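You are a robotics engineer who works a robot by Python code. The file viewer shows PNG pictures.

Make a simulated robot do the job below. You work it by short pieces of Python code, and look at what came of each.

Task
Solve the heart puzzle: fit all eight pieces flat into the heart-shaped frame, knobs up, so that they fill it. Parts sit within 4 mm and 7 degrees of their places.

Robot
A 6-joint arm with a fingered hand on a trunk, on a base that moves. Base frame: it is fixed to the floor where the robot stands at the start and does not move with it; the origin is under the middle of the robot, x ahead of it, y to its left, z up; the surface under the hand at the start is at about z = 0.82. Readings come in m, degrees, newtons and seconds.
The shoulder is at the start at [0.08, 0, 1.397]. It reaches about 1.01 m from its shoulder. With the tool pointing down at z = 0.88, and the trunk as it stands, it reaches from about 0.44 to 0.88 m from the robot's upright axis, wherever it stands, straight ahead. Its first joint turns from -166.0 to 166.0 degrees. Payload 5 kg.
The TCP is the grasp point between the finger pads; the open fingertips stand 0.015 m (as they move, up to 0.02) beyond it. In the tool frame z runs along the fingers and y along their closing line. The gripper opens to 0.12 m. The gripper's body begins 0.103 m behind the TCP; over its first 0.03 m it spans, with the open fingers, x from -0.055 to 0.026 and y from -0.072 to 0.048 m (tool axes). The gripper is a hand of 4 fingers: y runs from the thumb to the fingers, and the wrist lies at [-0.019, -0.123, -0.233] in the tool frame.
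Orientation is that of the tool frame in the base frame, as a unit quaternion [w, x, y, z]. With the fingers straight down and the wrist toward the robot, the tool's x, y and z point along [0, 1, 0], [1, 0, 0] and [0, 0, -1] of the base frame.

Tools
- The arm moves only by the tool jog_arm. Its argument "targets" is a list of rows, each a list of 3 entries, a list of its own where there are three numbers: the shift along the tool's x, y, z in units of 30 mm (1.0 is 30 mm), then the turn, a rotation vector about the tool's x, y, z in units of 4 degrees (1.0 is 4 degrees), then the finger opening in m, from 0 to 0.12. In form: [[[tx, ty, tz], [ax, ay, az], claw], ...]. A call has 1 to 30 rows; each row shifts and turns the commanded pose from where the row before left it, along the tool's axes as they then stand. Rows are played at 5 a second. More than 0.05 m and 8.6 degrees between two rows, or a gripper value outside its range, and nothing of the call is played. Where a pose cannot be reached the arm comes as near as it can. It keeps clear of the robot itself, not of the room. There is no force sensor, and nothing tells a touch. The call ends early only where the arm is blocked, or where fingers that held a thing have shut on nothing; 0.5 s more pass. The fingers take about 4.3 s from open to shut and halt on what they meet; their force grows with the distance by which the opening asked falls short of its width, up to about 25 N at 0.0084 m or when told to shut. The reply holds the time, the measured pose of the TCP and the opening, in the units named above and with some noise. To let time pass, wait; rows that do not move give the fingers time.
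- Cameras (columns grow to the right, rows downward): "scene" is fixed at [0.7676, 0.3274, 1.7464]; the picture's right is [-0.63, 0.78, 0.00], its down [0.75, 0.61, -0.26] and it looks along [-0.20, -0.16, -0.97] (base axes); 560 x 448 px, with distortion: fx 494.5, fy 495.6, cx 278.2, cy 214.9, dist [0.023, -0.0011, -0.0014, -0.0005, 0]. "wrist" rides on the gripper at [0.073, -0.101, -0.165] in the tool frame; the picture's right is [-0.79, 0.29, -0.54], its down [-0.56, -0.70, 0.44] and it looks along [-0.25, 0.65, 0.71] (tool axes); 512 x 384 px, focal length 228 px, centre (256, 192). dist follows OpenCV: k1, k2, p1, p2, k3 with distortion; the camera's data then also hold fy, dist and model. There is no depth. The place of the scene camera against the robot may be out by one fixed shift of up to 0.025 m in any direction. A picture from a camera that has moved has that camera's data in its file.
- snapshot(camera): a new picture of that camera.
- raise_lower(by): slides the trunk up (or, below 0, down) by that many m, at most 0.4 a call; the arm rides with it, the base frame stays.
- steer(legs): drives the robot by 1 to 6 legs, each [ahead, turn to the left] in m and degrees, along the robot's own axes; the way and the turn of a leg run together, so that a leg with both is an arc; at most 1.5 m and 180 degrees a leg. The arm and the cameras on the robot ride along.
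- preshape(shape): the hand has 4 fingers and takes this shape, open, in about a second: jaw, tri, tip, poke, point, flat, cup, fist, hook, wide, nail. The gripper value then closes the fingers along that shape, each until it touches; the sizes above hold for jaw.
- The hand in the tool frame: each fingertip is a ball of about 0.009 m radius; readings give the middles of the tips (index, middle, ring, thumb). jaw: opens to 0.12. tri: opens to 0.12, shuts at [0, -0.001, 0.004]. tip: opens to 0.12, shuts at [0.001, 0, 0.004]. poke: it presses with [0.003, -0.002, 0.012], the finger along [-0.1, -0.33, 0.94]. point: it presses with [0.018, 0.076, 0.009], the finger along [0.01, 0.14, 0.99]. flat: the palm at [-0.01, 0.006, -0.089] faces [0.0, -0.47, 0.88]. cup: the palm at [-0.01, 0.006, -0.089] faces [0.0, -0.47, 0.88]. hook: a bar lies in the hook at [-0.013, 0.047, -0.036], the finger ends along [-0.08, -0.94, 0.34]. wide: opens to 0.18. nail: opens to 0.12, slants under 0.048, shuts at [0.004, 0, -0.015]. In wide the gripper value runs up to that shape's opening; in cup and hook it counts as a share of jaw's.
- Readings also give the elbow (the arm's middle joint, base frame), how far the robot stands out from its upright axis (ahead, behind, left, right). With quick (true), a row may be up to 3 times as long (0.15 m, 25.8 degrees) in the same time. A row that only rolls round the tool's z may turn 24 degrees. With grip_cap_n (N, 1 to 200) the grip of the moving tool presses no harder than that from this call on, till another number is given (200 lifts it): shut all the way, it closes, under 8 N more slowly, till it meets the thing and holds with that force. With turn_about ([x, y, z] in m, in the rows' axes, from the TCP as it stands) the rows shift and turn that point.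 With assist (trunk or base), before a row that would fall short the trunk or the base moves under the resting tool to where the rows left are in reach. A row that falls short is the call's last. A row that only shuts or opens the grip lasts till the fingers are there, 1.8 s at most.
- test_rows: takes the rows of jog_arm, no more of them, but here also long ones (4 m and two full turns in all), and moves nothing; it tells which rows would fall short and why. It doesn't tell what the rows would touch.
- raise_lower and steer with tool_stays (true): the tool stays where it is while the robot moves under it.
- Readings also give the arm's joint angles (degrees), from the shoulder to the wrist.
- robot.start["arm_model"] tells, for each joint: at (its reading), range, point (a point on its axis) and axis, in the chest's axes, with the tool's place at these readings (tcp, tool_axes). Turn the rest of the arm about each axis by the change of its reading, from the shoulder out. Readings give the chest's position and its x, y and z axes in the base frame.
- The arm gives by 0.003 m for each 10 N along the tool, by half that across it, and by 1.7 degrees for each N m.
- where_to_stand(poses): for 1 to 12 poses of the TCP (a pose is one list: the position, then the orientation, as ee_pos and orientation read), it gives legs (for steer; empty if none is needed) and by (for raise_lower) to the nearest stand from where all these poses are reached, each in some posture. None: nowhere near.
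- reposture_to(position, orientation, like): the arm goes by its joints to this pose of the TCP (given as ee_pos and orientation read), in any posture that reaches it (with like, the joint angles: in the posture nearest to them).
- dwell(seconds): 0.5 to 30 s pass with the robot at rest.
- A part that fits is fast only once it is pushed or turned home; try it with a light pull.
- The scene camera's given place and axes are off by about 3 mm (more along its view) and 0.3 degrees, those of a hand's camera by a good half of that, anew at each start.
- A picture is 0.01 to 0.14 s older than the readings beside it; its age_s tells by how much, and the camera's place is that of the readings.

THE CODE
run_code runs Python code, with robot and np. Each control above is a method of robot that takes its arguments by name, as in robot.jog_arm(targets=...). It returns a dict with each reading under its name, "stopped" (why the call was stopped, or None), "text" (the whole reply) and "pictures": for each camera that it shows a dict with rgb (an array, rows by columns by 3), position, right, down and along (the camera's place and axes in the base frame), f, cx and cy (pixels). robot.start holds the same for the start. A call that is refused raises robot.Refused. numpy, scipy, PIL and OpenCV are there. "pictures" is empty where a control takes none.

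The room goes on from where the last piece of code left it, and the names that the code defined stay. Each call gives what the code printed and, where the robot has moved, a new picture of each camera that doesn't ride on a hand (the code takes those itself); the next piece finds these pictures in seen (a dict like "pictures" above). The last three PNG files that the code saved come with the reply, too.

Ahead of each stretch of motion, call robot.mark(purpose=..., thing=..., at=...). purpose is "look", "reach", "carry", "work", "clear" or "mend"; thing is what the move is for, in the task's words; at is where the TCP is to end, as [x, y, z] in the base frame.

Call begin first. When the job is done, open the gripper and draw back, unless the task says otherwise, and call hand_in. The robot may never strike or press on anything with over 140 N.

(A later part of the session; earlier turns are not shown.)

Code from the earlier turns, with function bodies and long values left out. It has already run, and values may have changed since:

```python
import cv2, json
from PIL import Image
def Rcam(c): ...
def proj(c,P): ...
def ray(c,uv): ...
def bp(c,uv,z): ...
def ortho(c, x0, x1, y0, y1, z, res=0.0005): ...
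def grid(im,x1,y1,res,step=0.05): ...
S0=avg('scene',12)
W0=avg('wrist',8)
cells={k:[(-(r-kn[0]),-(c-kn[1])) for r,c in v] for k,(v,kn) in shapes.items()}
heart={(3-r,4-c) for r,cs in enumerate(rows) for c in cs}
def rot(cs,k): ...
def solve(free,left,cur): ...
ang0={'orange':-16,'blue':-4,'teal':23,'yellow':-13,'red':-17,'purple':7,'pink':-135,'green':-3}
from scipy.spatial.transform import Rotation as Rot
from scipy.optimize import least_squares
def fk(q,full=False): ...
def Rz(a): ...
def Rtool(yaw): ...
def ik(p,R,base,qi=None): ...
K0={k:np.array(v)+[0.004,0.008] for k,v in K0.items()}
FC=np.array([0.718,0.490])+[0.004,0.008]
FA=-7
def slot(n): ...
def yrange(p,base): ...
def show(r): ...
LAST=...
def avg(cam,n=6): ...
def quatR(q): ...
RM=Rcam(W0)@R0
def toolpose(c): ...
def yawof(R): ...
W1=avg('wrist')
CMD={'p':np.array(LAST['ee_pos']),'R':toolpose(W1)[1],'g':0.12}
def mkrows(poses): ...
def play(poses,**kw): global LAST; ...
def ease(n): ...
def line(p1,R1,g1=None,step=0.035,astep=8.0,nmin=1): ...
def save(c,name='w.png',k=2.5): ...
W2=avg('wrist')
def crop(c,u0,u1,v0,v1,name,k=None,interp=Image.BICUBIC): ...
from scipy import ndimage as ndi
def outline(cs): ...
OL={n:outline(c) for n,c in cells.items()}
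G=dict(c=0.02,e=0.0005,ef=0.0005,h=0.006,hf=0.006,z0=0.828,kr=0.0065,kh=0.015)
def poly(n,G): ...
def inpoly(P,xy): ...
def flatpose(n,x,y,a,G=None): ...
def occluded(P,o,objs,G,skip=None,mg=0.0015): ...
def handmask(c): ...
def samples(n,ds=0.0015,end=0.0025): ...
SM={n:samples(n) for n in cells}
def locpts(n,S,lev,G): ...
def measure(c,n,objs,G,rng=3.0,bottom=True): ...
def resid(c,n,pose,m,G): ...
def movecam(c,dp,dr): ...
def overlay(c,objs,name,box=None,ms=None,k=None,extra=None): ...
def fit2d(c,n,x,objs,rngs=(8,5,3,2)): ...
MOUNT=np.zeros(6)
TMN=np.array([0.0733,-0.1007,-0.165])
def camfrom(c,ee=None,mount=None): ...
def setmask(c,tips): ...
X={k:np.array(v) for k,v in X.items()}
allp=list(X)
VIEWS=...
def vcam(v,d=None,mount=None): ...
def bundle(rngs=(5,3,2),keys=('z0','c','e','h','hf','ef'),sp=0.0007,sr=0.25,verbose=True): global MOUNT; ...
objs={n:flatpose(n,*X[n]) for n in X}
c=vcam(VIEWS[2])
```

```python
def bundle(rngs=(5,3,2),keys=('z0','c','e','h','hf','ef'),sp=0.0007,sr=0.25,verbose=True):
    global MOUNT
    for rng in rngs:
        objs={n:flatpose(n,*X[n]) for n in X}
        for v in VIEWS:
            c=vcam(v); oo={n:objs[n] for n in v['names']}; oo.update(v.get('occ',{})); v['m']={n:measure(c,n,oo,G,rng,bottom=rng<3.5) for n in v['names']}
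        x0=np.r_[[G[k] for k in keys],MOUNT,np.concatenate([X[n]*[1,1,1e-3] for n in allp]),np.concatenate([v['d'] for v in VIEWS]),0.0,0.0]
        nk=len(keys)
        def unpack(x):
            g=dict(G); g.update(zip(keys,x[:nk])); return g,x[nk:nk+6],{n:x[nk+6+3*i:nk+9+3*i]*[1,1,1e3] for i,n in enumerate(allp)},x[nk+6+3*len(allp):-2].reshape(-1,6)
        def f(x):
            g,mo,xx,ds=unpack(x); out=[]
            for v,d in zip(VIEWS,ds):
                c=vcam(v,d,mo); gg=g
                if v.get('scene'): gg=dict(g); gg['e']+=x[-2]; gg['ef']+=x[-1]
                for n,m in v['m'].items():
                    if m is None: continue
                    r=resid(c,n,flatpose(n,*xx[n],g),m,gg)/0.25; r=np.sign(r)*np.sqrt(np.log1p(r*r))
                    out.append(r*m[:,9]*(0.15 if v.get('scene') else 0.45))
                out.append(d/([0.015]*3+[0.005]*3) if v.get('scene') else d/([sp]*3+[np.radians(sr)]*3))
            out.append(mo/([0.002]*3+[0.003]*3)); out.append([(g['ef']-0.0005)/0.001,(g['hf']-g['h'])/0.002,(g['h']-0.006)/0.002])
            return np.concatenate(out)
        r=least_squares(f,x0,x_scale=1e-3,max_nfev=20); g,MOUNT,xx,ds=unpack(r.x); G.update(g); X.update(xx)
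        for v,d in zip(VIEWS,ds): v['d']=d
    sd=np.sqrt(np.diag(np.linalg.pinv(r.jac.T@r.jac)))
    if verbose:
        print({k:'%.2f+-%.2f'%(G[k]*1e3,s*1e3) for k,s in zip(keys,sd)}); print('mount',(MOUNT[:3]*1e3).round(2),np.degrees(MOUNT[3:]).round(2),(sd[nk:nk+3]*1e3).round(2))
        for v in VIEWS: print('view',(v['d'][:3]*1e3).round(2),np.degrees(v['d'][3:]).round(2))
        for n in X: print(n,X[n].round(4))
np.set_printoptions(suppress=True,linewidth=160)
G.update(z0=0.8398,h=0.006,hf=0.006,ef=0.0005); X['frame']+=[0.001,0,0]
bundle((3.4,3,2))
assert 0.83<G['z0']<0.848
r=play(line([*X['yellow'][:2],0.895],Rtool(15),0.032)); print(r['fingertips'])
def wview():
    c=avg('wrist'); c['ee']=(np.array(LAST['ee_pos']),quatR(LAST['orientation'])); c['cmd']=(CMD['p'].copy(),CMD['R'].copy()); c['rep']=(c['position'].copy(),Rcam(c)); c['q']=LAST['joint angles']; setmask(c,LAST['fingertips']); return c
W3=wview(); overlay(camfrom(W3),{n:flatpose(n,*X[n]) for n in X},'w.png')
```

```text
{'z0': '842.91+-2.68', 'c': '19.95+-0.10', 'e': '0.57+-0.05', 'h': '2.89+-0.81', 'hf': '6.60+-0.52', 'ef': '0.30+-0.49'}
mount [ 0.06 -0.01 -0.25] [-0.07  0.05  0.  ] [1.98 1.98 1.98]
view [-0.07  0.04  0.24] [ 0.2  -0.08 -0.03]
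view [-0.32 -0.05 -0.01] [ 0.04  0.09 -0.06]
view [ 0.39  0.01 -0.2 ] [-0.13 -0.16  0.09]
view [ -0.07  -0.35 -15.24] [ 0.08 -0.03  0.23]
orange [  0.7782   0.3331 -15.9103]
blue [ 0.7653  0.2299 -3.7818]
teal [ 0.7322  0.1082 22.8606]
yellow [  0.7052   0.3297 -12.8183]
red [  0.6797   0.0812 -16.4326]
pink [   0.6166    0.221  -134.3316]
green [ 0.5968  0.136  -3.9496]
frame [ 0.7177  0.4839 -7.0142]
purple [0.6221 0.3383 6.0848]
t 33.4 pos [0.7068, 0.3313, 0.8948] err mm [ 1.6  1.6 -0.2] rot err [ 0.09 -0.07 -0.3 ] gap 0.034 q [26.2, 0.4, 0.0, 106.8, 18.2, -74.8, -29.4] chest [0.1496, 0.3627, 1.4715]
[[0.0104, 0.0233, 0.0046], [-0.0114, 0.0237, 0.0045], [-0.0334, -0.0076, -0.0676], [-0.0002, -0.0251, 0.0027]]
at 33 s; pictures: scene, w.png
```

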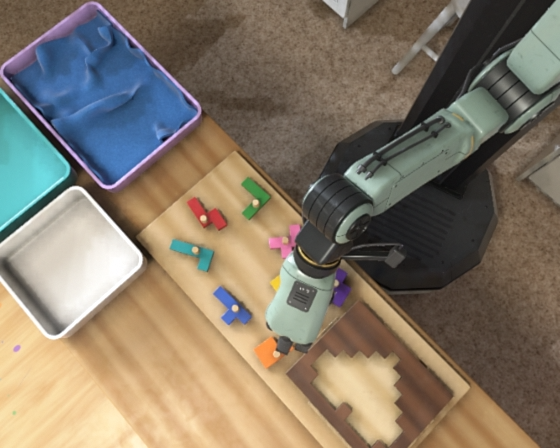

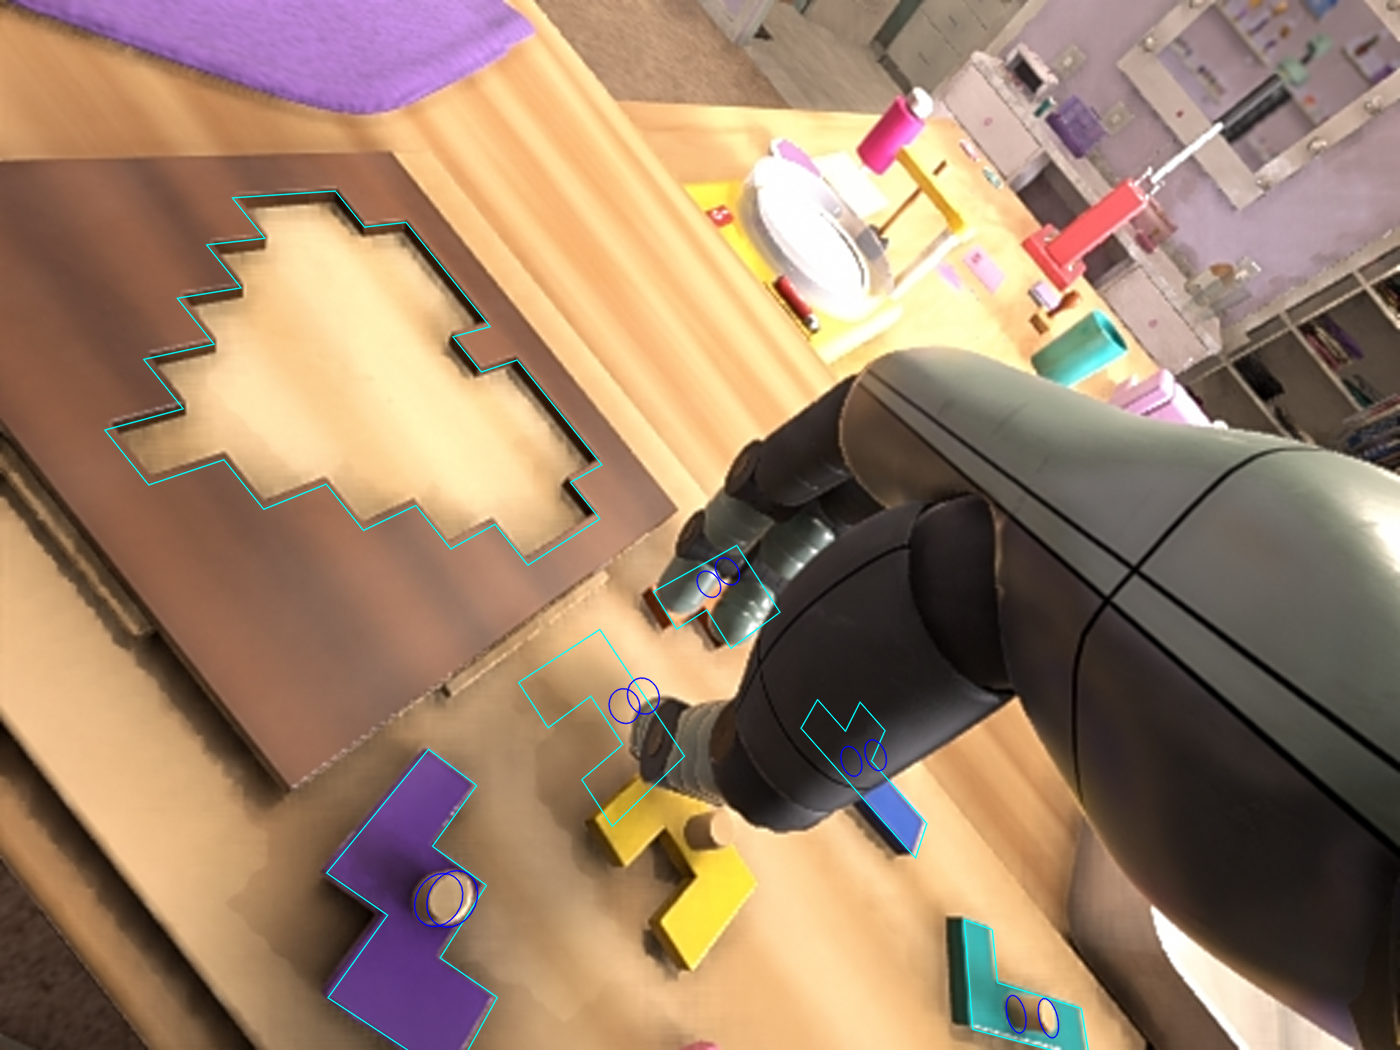

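```python
S1=avg('scene',8); S1['mask']=S0['mask']
W3b=wview(); print('change between pictures',np.abs(W3b['rgb']-W3['rgb'])[280:360,200:290].mean())
c=camfrom(W3)
k=1400/512
a=bp(c,[[713/k,829/k]],0.861)[0]; e=bp(c,[[757/k,884/k],[695/k,968/k]],0.846); d=e[0]-e[1]
print(a,np.degrees(np.arctan2(d[1],d[0])))
G.update(z0=0.8388,h=0.007,hf=0.008)
VIEWS.append(dict(c=W3,names=['frame','purple','teal','blue'],d=np.zeros(6)))
objs={n:flatpose(n,*X[n]) for n in X if n!='yellow'}
X['frame']=fit2d(c,'frame',X['frame']+[0.002,0.002,0],objs)[0]
bundle((4,3.4,3,2))
c=vcam(VIEWS[-1]); objs={n:flatpose(n,*X[n]) for n in X if n!='yellow'}
xy,m,e=fit2d(c,'yellow',[a[0],a[1],np.degrees(np.arctan2(d[1],d[0]))],objs,(5,3,2)); print(xy,e)
objs['yellow']=flatpose('yellow',*xy)
overlay(c,objs,'a.png',(20,260,50,230),list(VIEWS[-1]['m'].values()))
overlay(c,objs,'b.png',(110,410,220,384),list(VIEWS[-1]['m'].values())+[m])
crop(S1,150,470,160,448,'s.png')
```

```text
change between pictures 1.6301574
[0.6875299  0.28101859 0.861     ] -13.20825125969039
{'z0': '839.61+-2.23', 'c': '20.05+-0.06', 'e': '0.60+-0.05', 'h': '4.32+-0.51', 'hf': '6.80+-0.16', 'ef': '-0.04+-0.07'}
mount [ 0.34 -0.52 -0.24] [0.06 0.15 0.01] [1.82 1.88 1.98]
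view [-0.08 -0.11  0.21] [ 0.17 -0.1  -0.1 ]
view [-0.27 -0.17 -0.06] [ 0.02  0.07 -0.12]
view [ 0.47  0.52 -0.34] [-0.   -0.18  0.06]
view [ -0.12   2.64 -13.72] [ 0.02 -0.02  0.18]
view [-0.12 -0.24  0.22] [0.04 0.34 0.14]
orange [  0.7784   0.3353 -16.0221]
blue [ 0.7651  0.2316 -3.9071]
teal [ 0.7317  0.1092 22.8288]
yellow [  0.705    0.3321 -12.8853]
red [  0.6788   0.0823 -16.5009]
pink [   0.6155    0.2227 -134.4378]
green [ 0.5956  0.1371 -3.985 ]
frame [ 0.719   0.4876 -7.183 ]
purple [0.6206 0.3386 5.7554]
[  0.68923212   0.27773767 -13.44478028] 0.09333990312753616
at 33 s; pictures: a.png, b.png, s.png
```

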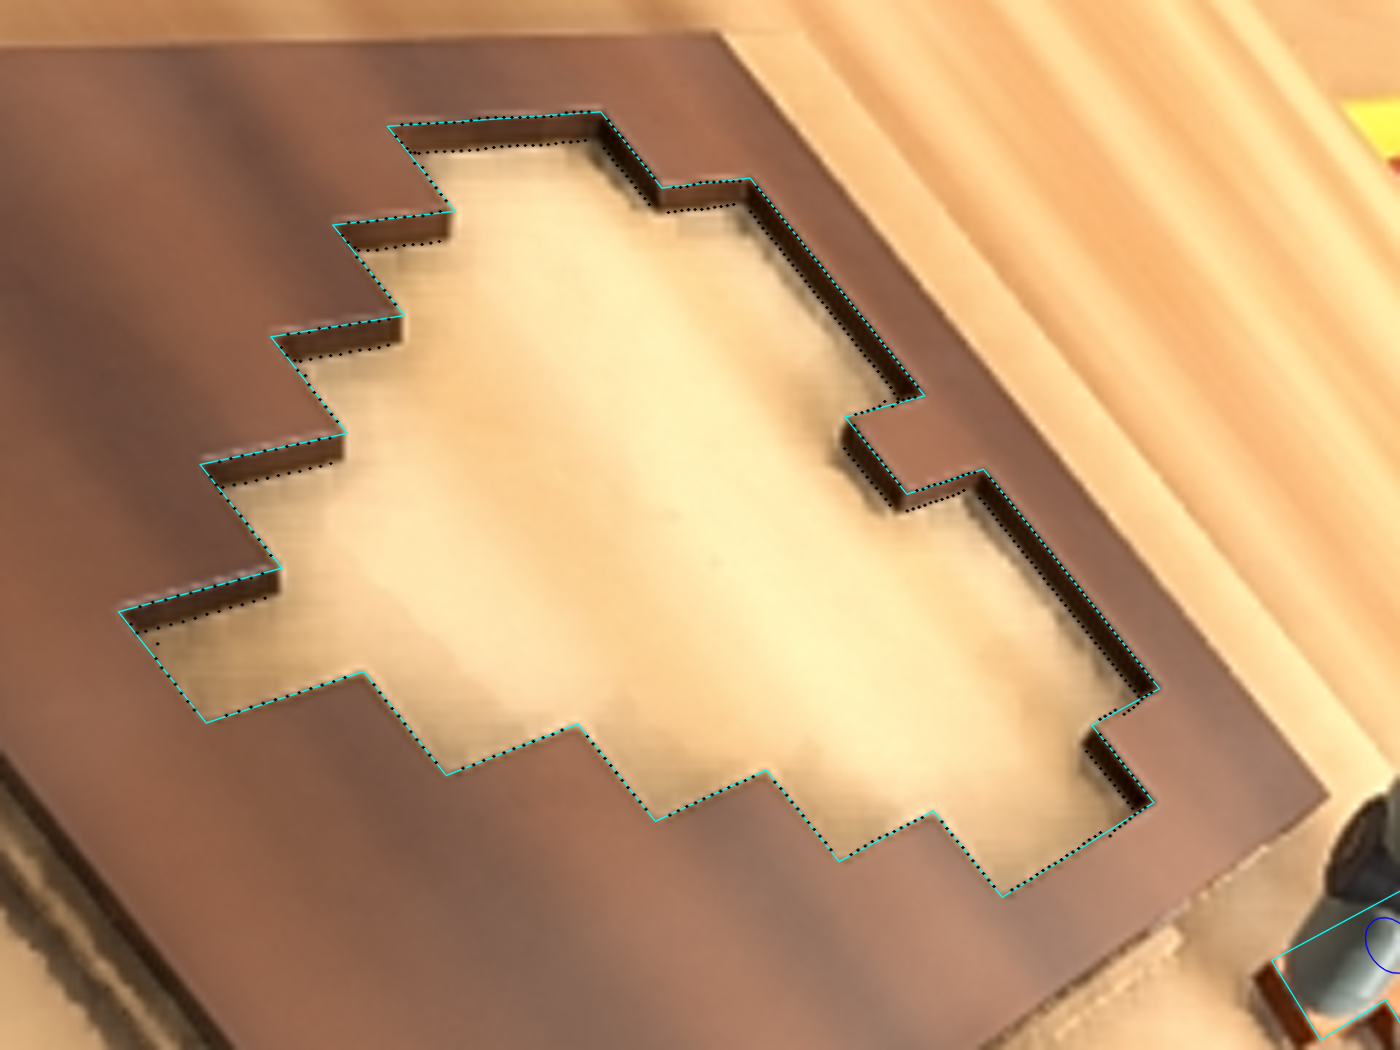

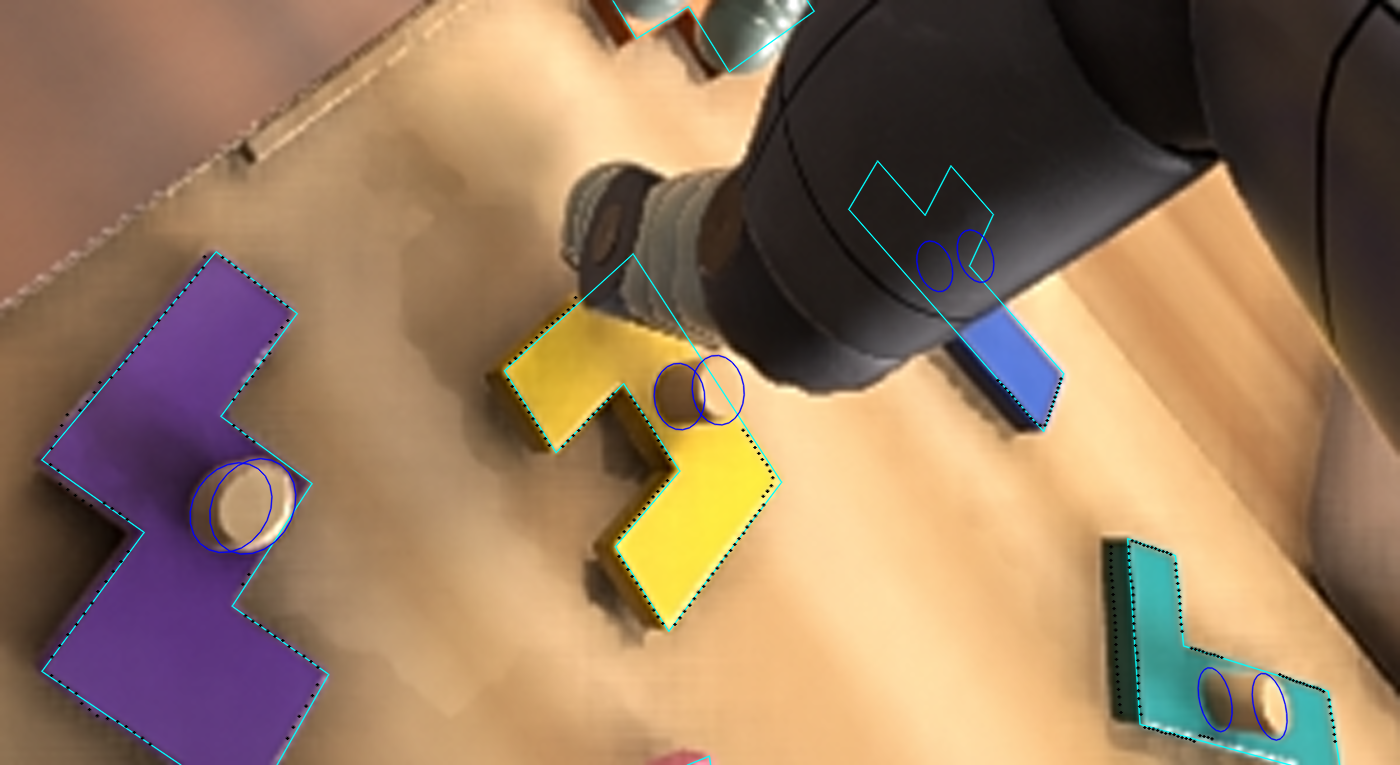

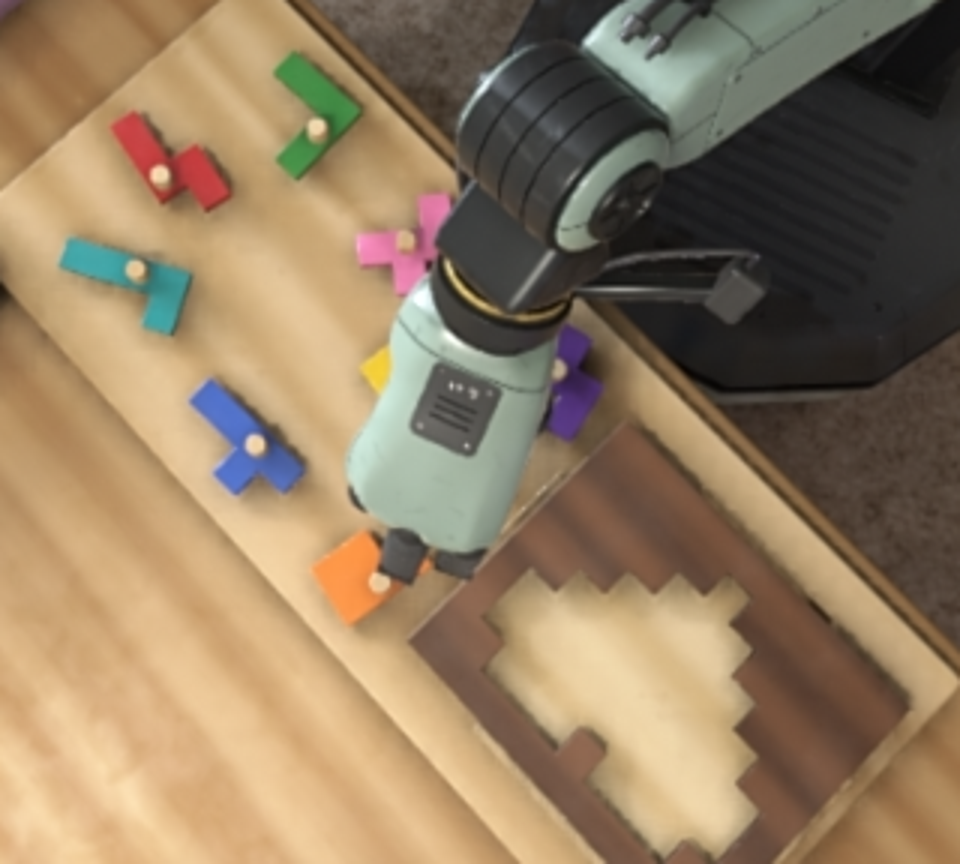

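```python
XY_new=xy.copy()
def tipov(c,box,name):
    u0,u1,v0,v1=box; k=min(1000/(u1-u0),900/(v1-v0)); ct=camfrom(c,(np.zeros(3),np.eye(3)))
    im=cv2.resize((255*(np.clip(c['rgb'],0,255)/255)**0.75).astype(np.uint8)[v0:v1,u0:u1],None,fx=k,fy=k,interpolation=cv2.INTER_CUBIC)
    for t in c['tips'][[0,1,3]]:
        d=t-ct['position']; d/=np.linalg.norm(d); a=np.cross(d,[0,0,1]); a/=np.linalg.norm(a); b=np.cross(d,a); th=np.linspace(0,6.283,40)
        uv=proj(ct,t+0.009*(np.outer(np.cos(th),a)+np.outer(np.sin(th),b)))
        cv2.polylines(im,[(((uv-[u0,v0]+.5)*k-.5)*16).round().astype(np.int32)],True,(255,0,0),1,cv2.LINE_AA,4)
    return im
Image.fromarray(np.hstack([tipov(W0,(245,295,150,240),''),tipov(W2,(240,290,160,250),''),tipov(W3,(228,283,200,290),'')])).save('a.png')
G.update(z0=0.8372,h=0.007,hf=0.007)
for v in VIEWS[:2]+[VIEWS[3]]: v['c']['nobottom']=True
_measure=measure
def measure(c,n,objs,G,rng=3.0,bottom=True):
    m=_measure(c,n,objs,G,rng,bottom and not c.get('nobottom'))
    if m is not None: m=m[(m[:,4]<1)|(m[:,10]>3)]
    return m
bundle((3.4,3,2,2))
for v in VIEWS:
    if v.get('scene'): continue
    c=vcam(v); print('fit - reported',((c['position']-v['c']['position'])*1e3).round(2),np.degrees(Rot.from_matrix(Rcam(c).T@Rcam(v['c'])).as_rotvec()).round(2))
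c=vcam(VIEWS[-1]); objs={n:flatpose(n,*X[n]) for n in X if n!='yellow'}
xy,m,e=fit2d(c,'yellow',XY_new,objs,(3,2,2)); print(xy,e); objs['yellow']=flatpose('yellow',*xy)
overlay(c,objs,'b.png',(110,410,220,384),list(VIEWS[-1]['m'].values())+[measure(c,'yellow',objs,G,2)])
```

```text
{'z0': '839.69+-2.23', 'c': '20.04+-0.06', 'e': '0.60+-0.05', 'h': '4.28+-0.52', 'hf': '6.80+-0.17', 'ef': '-0.05+-0.07'}
mount [ 0.34 -0.54 -0.24] [0.06 0.15 0.01] [1.82 1.88 1.98]
view [-0.08 -0.1   0.21] [ 0.17 -0.1  -0.1 ]
view [-0.28 -0.19 -0.06] [ 0.03  0.07 -0.12]
view [ 0.47  0.53 -0.33] [-0.01 -0.18  0.06]
view [ -0.12   2.66 -13.8 ] [ 0.01 -0.02  0.18]
view [-0.12 -0.25  0.21] [0.04 0.34 0.14]
orange [  0.7784   0.3353 -16.0167]
blue [ 0.7651  0.2316 -3.8991]
teal [ 0.7316  0.1092 22.8201]
yellow [  0.705    0.3321 -12.8856]
red [  0.6788   0.0823 -16.5064]
pink [   0.6155    0.2227 -134.4269]
green [ 0.5956  0.1371 -3.9939]
frame [ 0.719   0.4876 -7.1862]
purple [0.6206 0.3386 5.7403]
fit - reported [-0.98 -0.69 -1.31] [ 0.33 -0.04 -0.11]
fit - reported [-0.41 -1.48  0.38] [ 0.22 -0.07 -0.18]
fit - reported [-1.77  1.69  1.09] [-0.03 -0.21  0.05]
fit - reported [0.54 0.33 1.2 ] [0.2  0.35 0.07]
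[  0.68921354   0.2777513  -13.44916503] 0.08932119410728878
at 33 s; pictures: a.png, b.png
```

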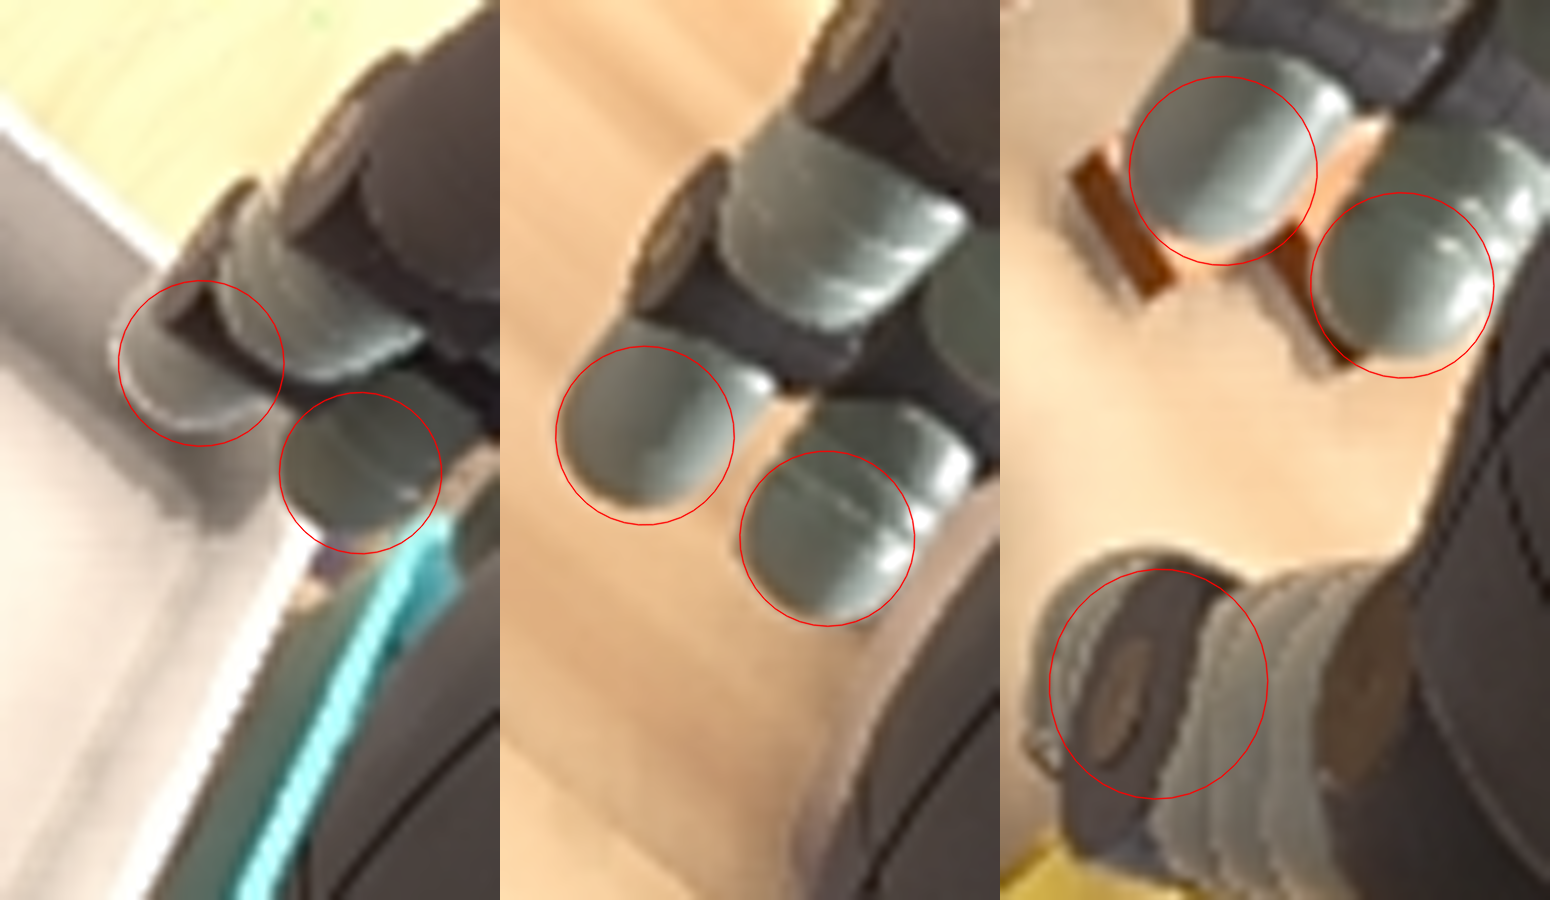

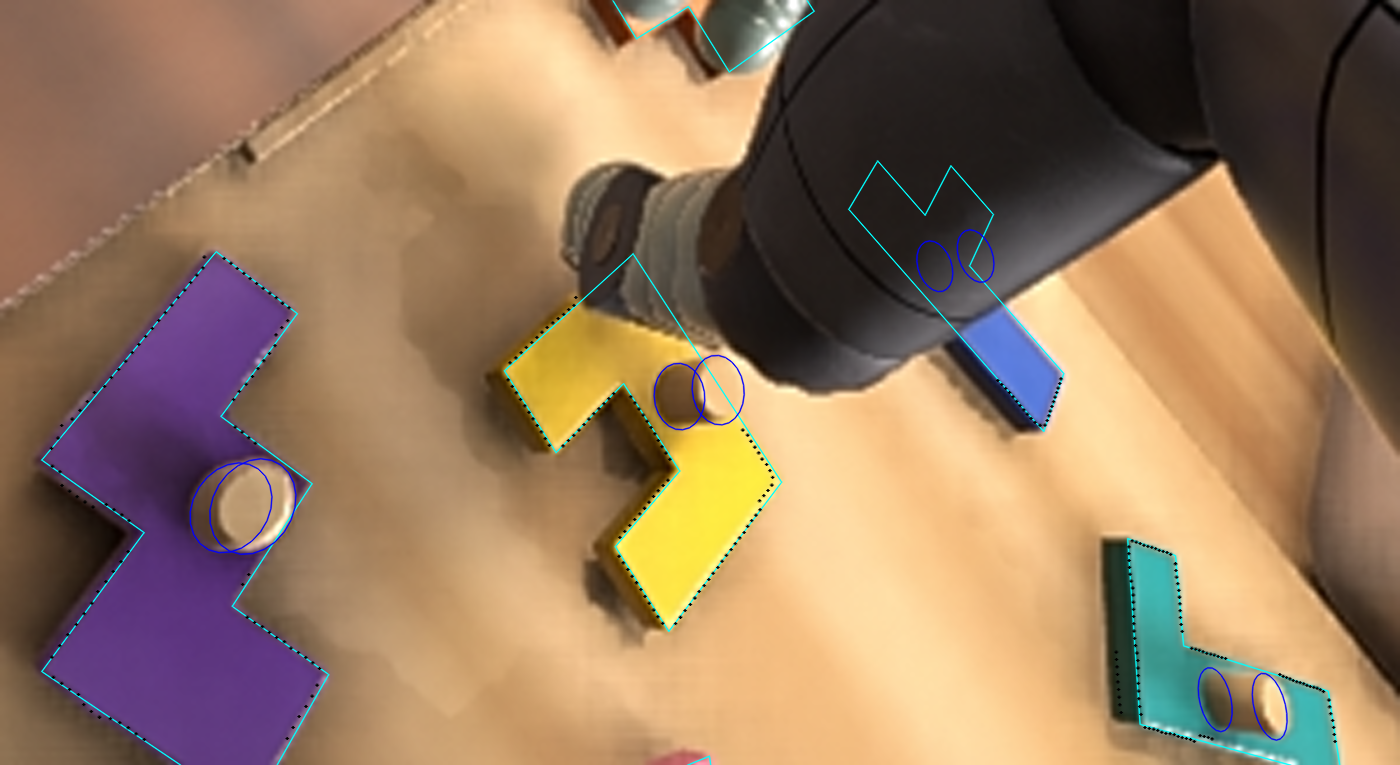

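```python
ID=(np.zeros(3),np.eye(3))
TIPOBS=[(np.array([0,0.04,0.0045]),proj(camfrom(W3,ID),np.array([0,0.04,0.0045]))+[-0.8,-0.7])]
G.update(zt=0.844,zf=0.8465,h=0.008,hf=0.0065); G.pop('z0')
def flatpose(n,x,y,a,G=None):
    G=G or globals()['G']; return (np.array([x,y,G['zf'] if n=='frame' else G['zt']]),Rz(a))
def alias(new,old):
    cells[new]=cells[old]; OL[new]=OL[old]; SM[new]=SM[old]
alias('yellow2','yellow'); X['yellow2']=xy.copy(); VIEWS[-1]['names'].append('yellow2')
def bundle(rngs=(3,2),keys=('zt','zf','c','e','h','hf','ef'),sp=0.0005,sr=0.25,verbose=True):
    global MOUNT
    allp=list(X)
    for rng in rngs:
        objs={n:flatpose(n,*X[n]) for n in X}
        for v in VIEWS:
            c=vcam(v); oo={n:objs[n] for n in v['names']}; oo.update(v.get('occ',{})); v['m']={n:measure(c,n,oo,G,rng,bottom=rng<3.5) for n in v['names']}
        x0=np.r_[[G[k] for k in keys],MOUNT,np.concatenate([X[n]*[1,1,1e-3] for n in allp]),np.concatenate([v['d'] for v in VIEWS]),0.0,0.0]
        nk=len(keys)
        def unpack(x):
            g=dict(G); g.update(zip(keys,x[:nk])); return g,x[nk:nk+6],{n:x[nk+6+3*i:nk+9+3*i]*[1,1,1e3] for i,n in enumerate(allp)},x[nk+6+3*len(allp):-2].reshape(-1,6)
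        def f(x):
            g,mo,xx,ds=unpack(x); out=[]
            for v,d in zip(VIEWS,ds):
                c=vcam(v,d,mo); gg=g
                if v.get('scene'): gg=dict(g); gg['e']+=x[-2]; gg['ef']+=x[-1]
                for n,m in v['m'].items():
                    if m is None: continue
                    r=resid(c,n,flatpose(n,*xx[n],g),m,gg)/0.25; r=np.sign(r)*np.sqrt(np.log1p(r*r))
                    out.append(r*m[:,9]*(0.15 if v.get('scene') else 0.4))
                out.append(d/([0.015]*3+[0.005]*3) if v.get('scene') else d/([sp]*3+[np.radians(sr)]*3))
            out.append(mo/([0.0015]*3+[0.003]*3)); out.append([(g['h']-0.008)/0.002])
            for P,uv in TIPOBS: out.append((proj(camfrom(W3,ID,mo),P)-uv)/0.4)
            return np.concatenate(out)
        r=least_squares(f,x0,x_scale=1e-3,max_nfev=12); g,MOUNT,xx,ds=unpack(r.x); G.update(g); X.update(xx)
        for v,d in zip(VIEWS,ds): v['d']=d
    sd=np.sqrt(np.diag(np.linalg.pinv(r.jac.T@r.jac)))
    if verbose:
        print({k:'%.2f+-%.2f'%(G[k]*1e3,s*1e3) for k,s in zip(keys,sd)}); print('mount',(MOUNT[:3]*1e3).round(2),np.degrees(MOUNT[3:]).round(2),(sd[nk:nk+3]*1e3).round(2))
        for v in VIEWS: print('view',(v['d'][:3]*1e3).round(2),np.degrees(v['d'][3:]).round(2))
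        for n in X: print(n,X[n].round(4))
bundle((3,2,2))
c=vcam(VIEWS[-1]); objs={n:flatpose(n,*X[n]) for n in X if n!='yellow'}
overlay(c,objs,'b.png',(200,410,270,384),list(VIEWS[-1]['m'].values()))
c=vcam(VIEWS[2]); objs={n:flatpose(n,*X[n]) for n in X if n!='yellow2'}
overlay(c,objs,'a.png',(0,210,130,245),list(VIEWS[2]['m'].values()))
```

```text
{'zt': '844.47+-1.42', 'zf': '846.86+-1.46', 'c': '20.01+-0.05', 'e': '0.48+-0.04', 'h': '8.62+-0.37', 'hf': '6.83+-0.20', 'ef': '-0.04+-0.08'}
mount [-0.41 -0.83 -0.47] [0.07 0.13 0.05] [0.69 1.01 1.14]
view [-0.06 -0.12  0.2 ] [ 0.21 -0.09 -0.06]
view [-0.17 -0.14 -0.04] [ 0.04  0.09 -0.08]
view [ 0.38  0.58 -0.28] [-0.03 -0.17  0.01]
view [ -0.92   1.08 -14.76] [ 0.03 -0.03  0.15]
view [-0.16 -0.32  0.14] [0.01 0.3  0.09]
orange [  0.7777   0.3337 -16.2564]
blue [ 0.7645  0.2304 -3.9409]
teal [ 0.731   0.1082 22.7648]
yellow [  0.7045   0.3308 -12.8545]
red [  0.6781   0.0815 -16.186 ]
pink [   0.6152    0.2219 -134.4266]
green [ 0.595   0.1364 -3.6383]
frame [ 0.7189  0.4863 -7.2502]
purple [0.6203 0.3377 5.7504]
yellow2 [  0.6887   0.277  -13.5216]
at 33 s; pictures: b.png, a.png
```

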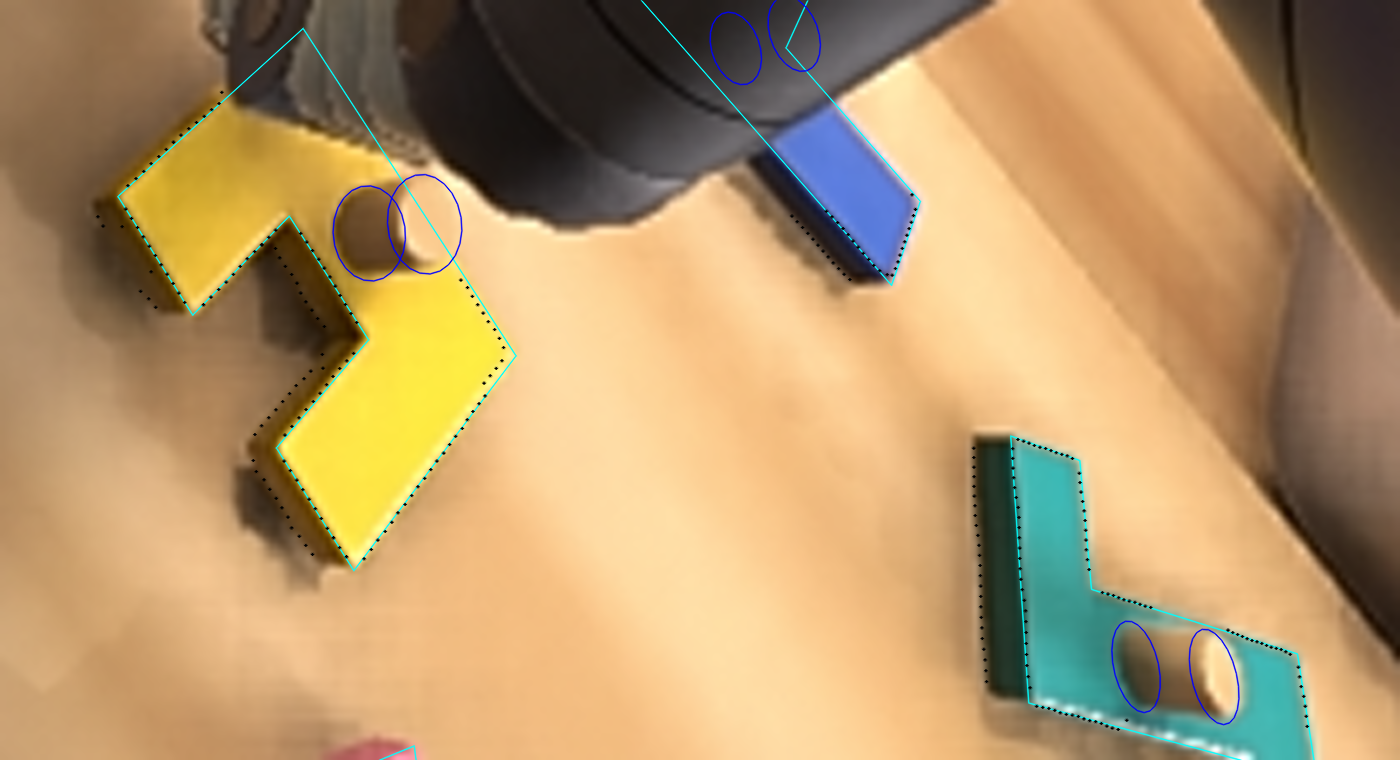

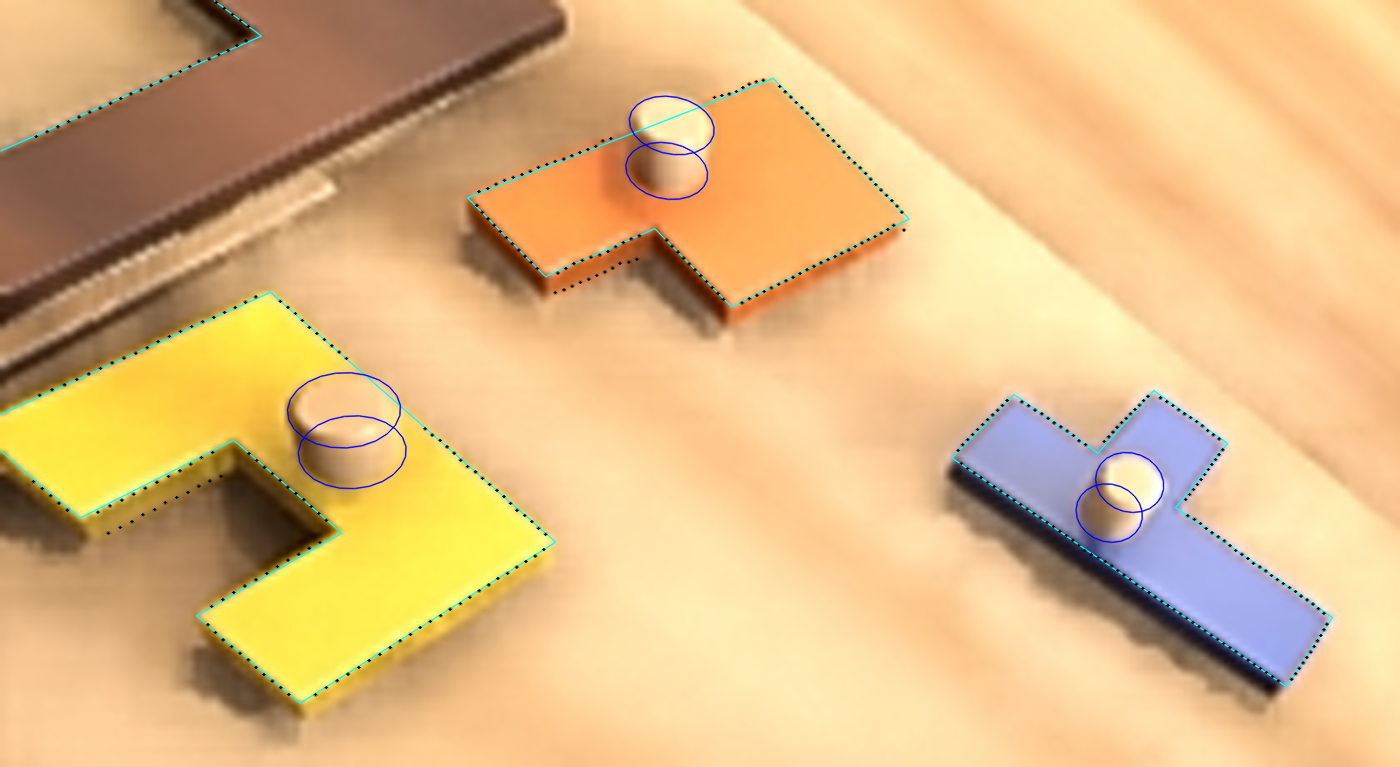

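```python
LOG=[]
def sync(a=0.6):
    pm=np.array(LAST['ee_pos']); Rm=quatR(LAST['orientation'])
    LOG.append((CMD['p'].copy(),CMD['R'].copy(),pm,Rm,LAST['joint angles']))
    CMD['p']=pm; CMD['R']=Rot.from_rotvec(a*Rot.from_matrix(Rm@CMD['R'].T).as_rotvec()).as_matrix()@CMD['R']
def bez(P,n):
    from math import comb
    P=np.array(P,float); m=len(P)-1; t=np.linspace(0,1,200)
    C=sum(comb(m,i)*((1-t)**(m-i)*t**i)[:,None]*P[i] for i in range(m+1)); L=np.r_[0,np.cumsum(np.linalg.norm(np.diff(C,axis=0),axis=1))]
    return np.array([np.interp(ease(n)*L[-1],L,C[:,k]) for k in range(3)]).T
KY=0.002; GZ=0.0145
def grasppose(xy,yaw):
    R=Rtool(yaw); return np.array([xy[0],xy[1],G['zt']+GZ])-R[:,1]*KY,R
sync()
pg,Rg=grasppose(X['yellow2'],15)
robot.mark(purpose='reach',thing='yellow piece',at=pg.tolist())
up=np.array([0,0,1.])
pts=bez([CMD['p'],pg+up*0.036,pg+up*0.036,pg],8); print(pts.round(4))
r=play([(p,Rg,0.032+(0.024-0.032)*min(1,(i+1)/2)) for i,p in enumerate(pts)]); print(r['fingertips'])
W4=wview(); c=camfrom(W4); objs={n:flatpose(n,*X[n]) for n in X if n!='yellow'}
overlay(c,objs,'w.png'); overlay(c,objs,'a.png',(190,320,190,310))
```

```text
[[0.7052 0.3268 0.8948]
 [0.7019 0.3179 0.8948]
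 [0.697  0.3046 0.8946]
 [0.6922 0.2913 0.8933]
 [0.6879 0.2798 0.8869]
 [0.6868 0.2767 0.8732]
 [0.6867 0.2765 0.8637]
 [0.6867 0.2765 0.859 ]]
t 35.4 pos [0.6859, 0.2752, 0.859] err mm [-0.8 -1.3  0. ] rot err [0.16 0.02 0.27] gap 0.0227 q [35.2, -0.3, 0.0, 101.4, 23.8, -72.5, -40.7] chest [0.1496, 0.3627, 1.4715]
[[0.0119, 0.021, 0.0048], [-0.011, 0.0218, 0.0045], [-0.0334, -0.0083, -0.0649], [0.0003, -0.022, 0.0045]]
at 35 s; pictures: scene, w.png, a.png
```

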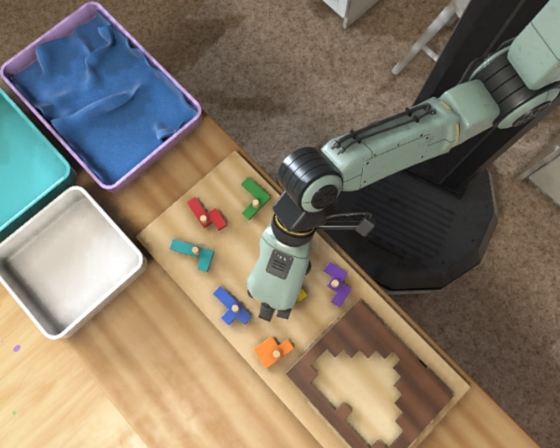

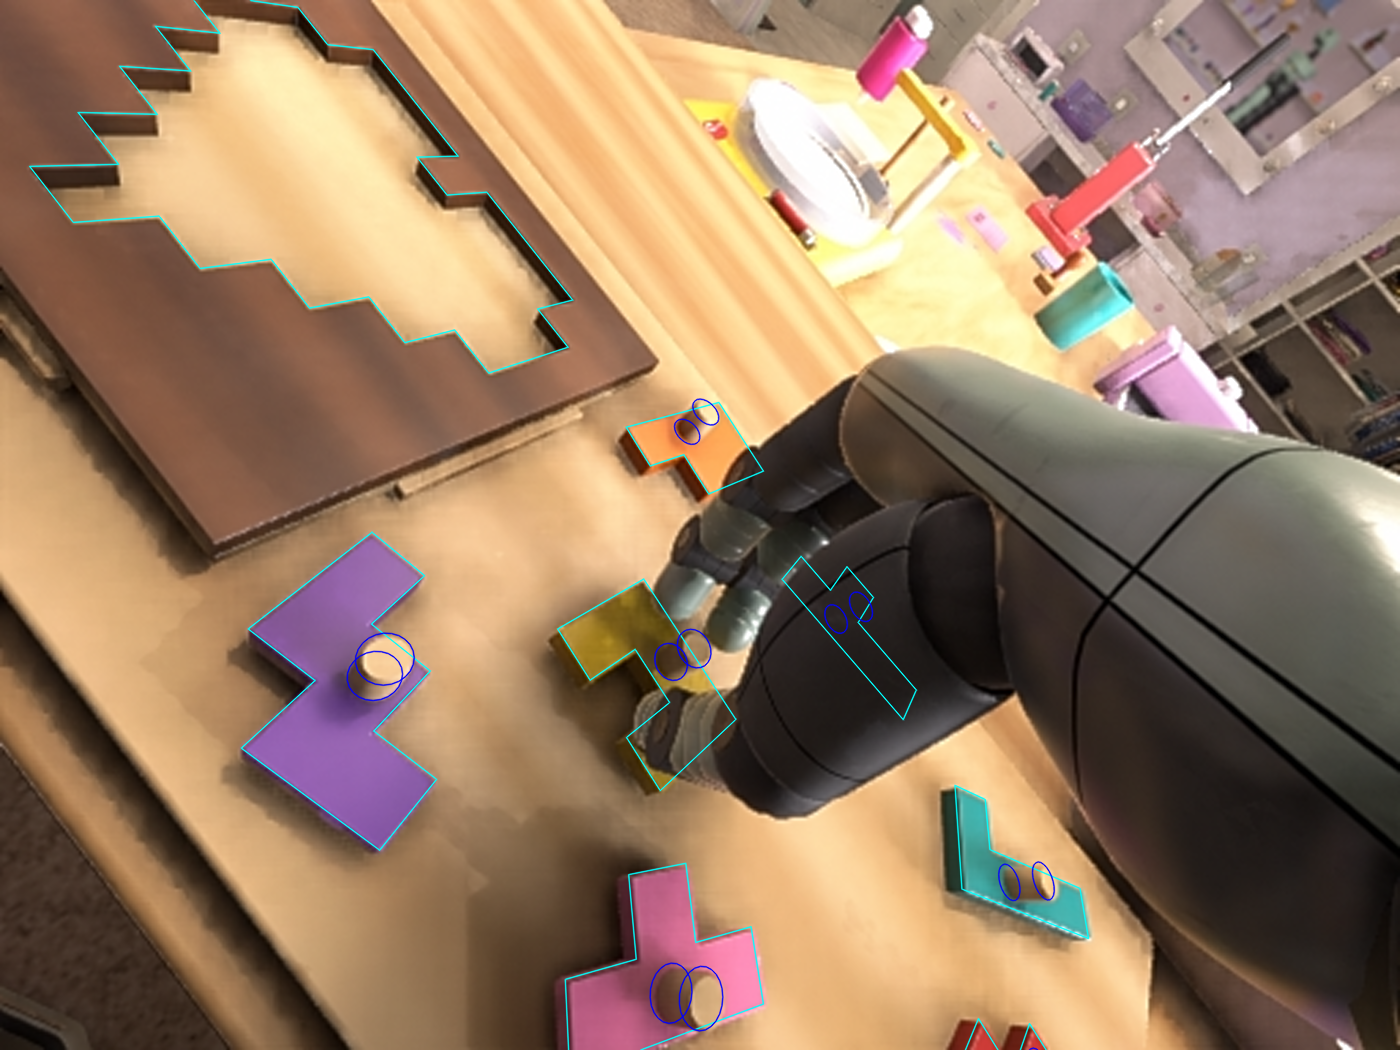

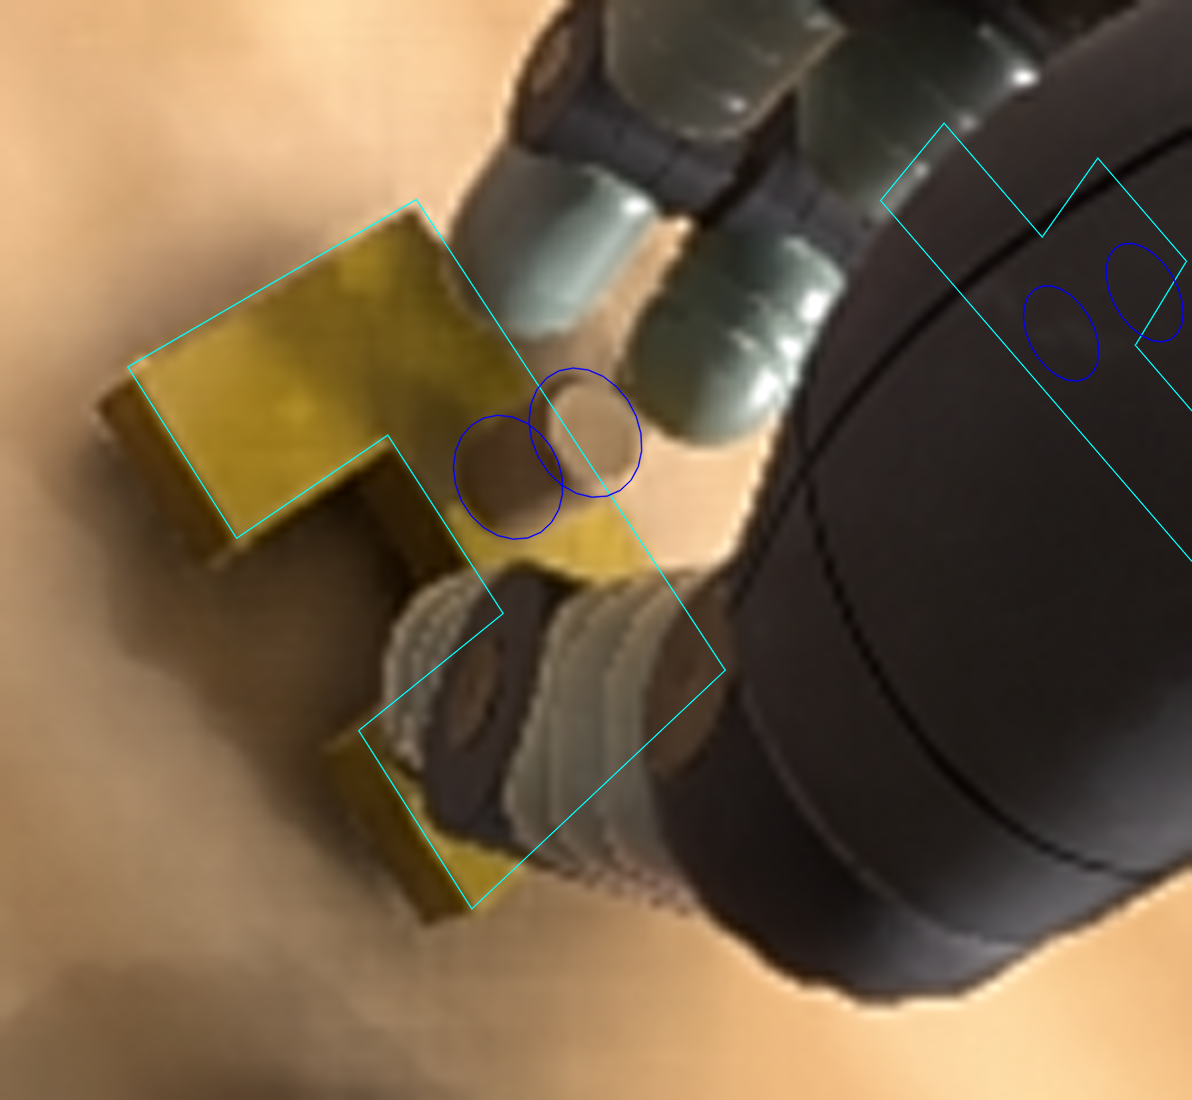

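```python
G.update(kr=0.006,kh=0.014,c=0.02)
VIEWS.append(dict(c=W4,names=['frame','purple','teal','pink','orange','yellow2'],d=np.zeros(6)))
KEYS=('zt','zf','e','h','hf','ef')
bundle((3,2,2),keys=KEYS)
def vtool(v):
    p,R=v['c']['ee']; d=v['d']; return p+d[:3],Rot.from_rotvec(d[3:]).as_matrix()@R
p,R=vtool(VIEWS[-1]); print('knob base in tool',(R.T@(flatpose('yellow2',*X['yellow2'])[0]-p)*1e3).round(2))
c=vcam(VIEWS[-1]); objs={n:flatpose(n,*X[n]) for n in X if n!='yellow'}
overlay(c,objs,'a.png',(190,320,190,310),list(VIEWS[-1]['m'].values()))
```

```text
{'zt': '844.61+-1.16', 'zf': '846.89+-1.15', 'e': '0.52+-0.03', 'h': '8.88+-0.24', 'hf': '6.97+-0.12', 'ef': '-0.03+-0.06'}
mount [-0.71 -0.43 -0.18] [0.09 0.16 0.03] [0.66 0.96 1.08]
view [-0.08 -0.11  0.18] [ 0.2  -0.07 -0.04]
view [-0.18 -0.11 -0.06] [ 0.03  0.1  -0.05]
view [ 0.39  0.22 -0.37] [ 0.02 -0.16  0.03]
view [ -0.81   0.53 -15.47] [ 0.04 -0.02  0.16]
view [-0.39 -0.6   0.38] [-0.01  0.28  0.06]
view [ 0.27  0.59 -0.12] [0.07 0.06 0.  ]
orange [  0.7777   0.3334 -16.4546]
blue [ 0.7644  0.2301 -3.9712]
teal [ 0.731   0.1081 22.7548]
yellow [  0.7046   0.3303 -12.8405]
red [  0.6782   0.0814 -16.1748]
pink [   0.6155    0.2214 -134.4677]
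green [ 0.5953  0.1358 -3.2238]
frame [ 0.719   0.4859 -7.2786]
purple [0.6205 0.338  5.8742]
yellow2 [  0.6887   0.2768 -13.4815]
knob base in tool [ 0.27  2.67 14.27]
at 35 s; pictures: a.png
```

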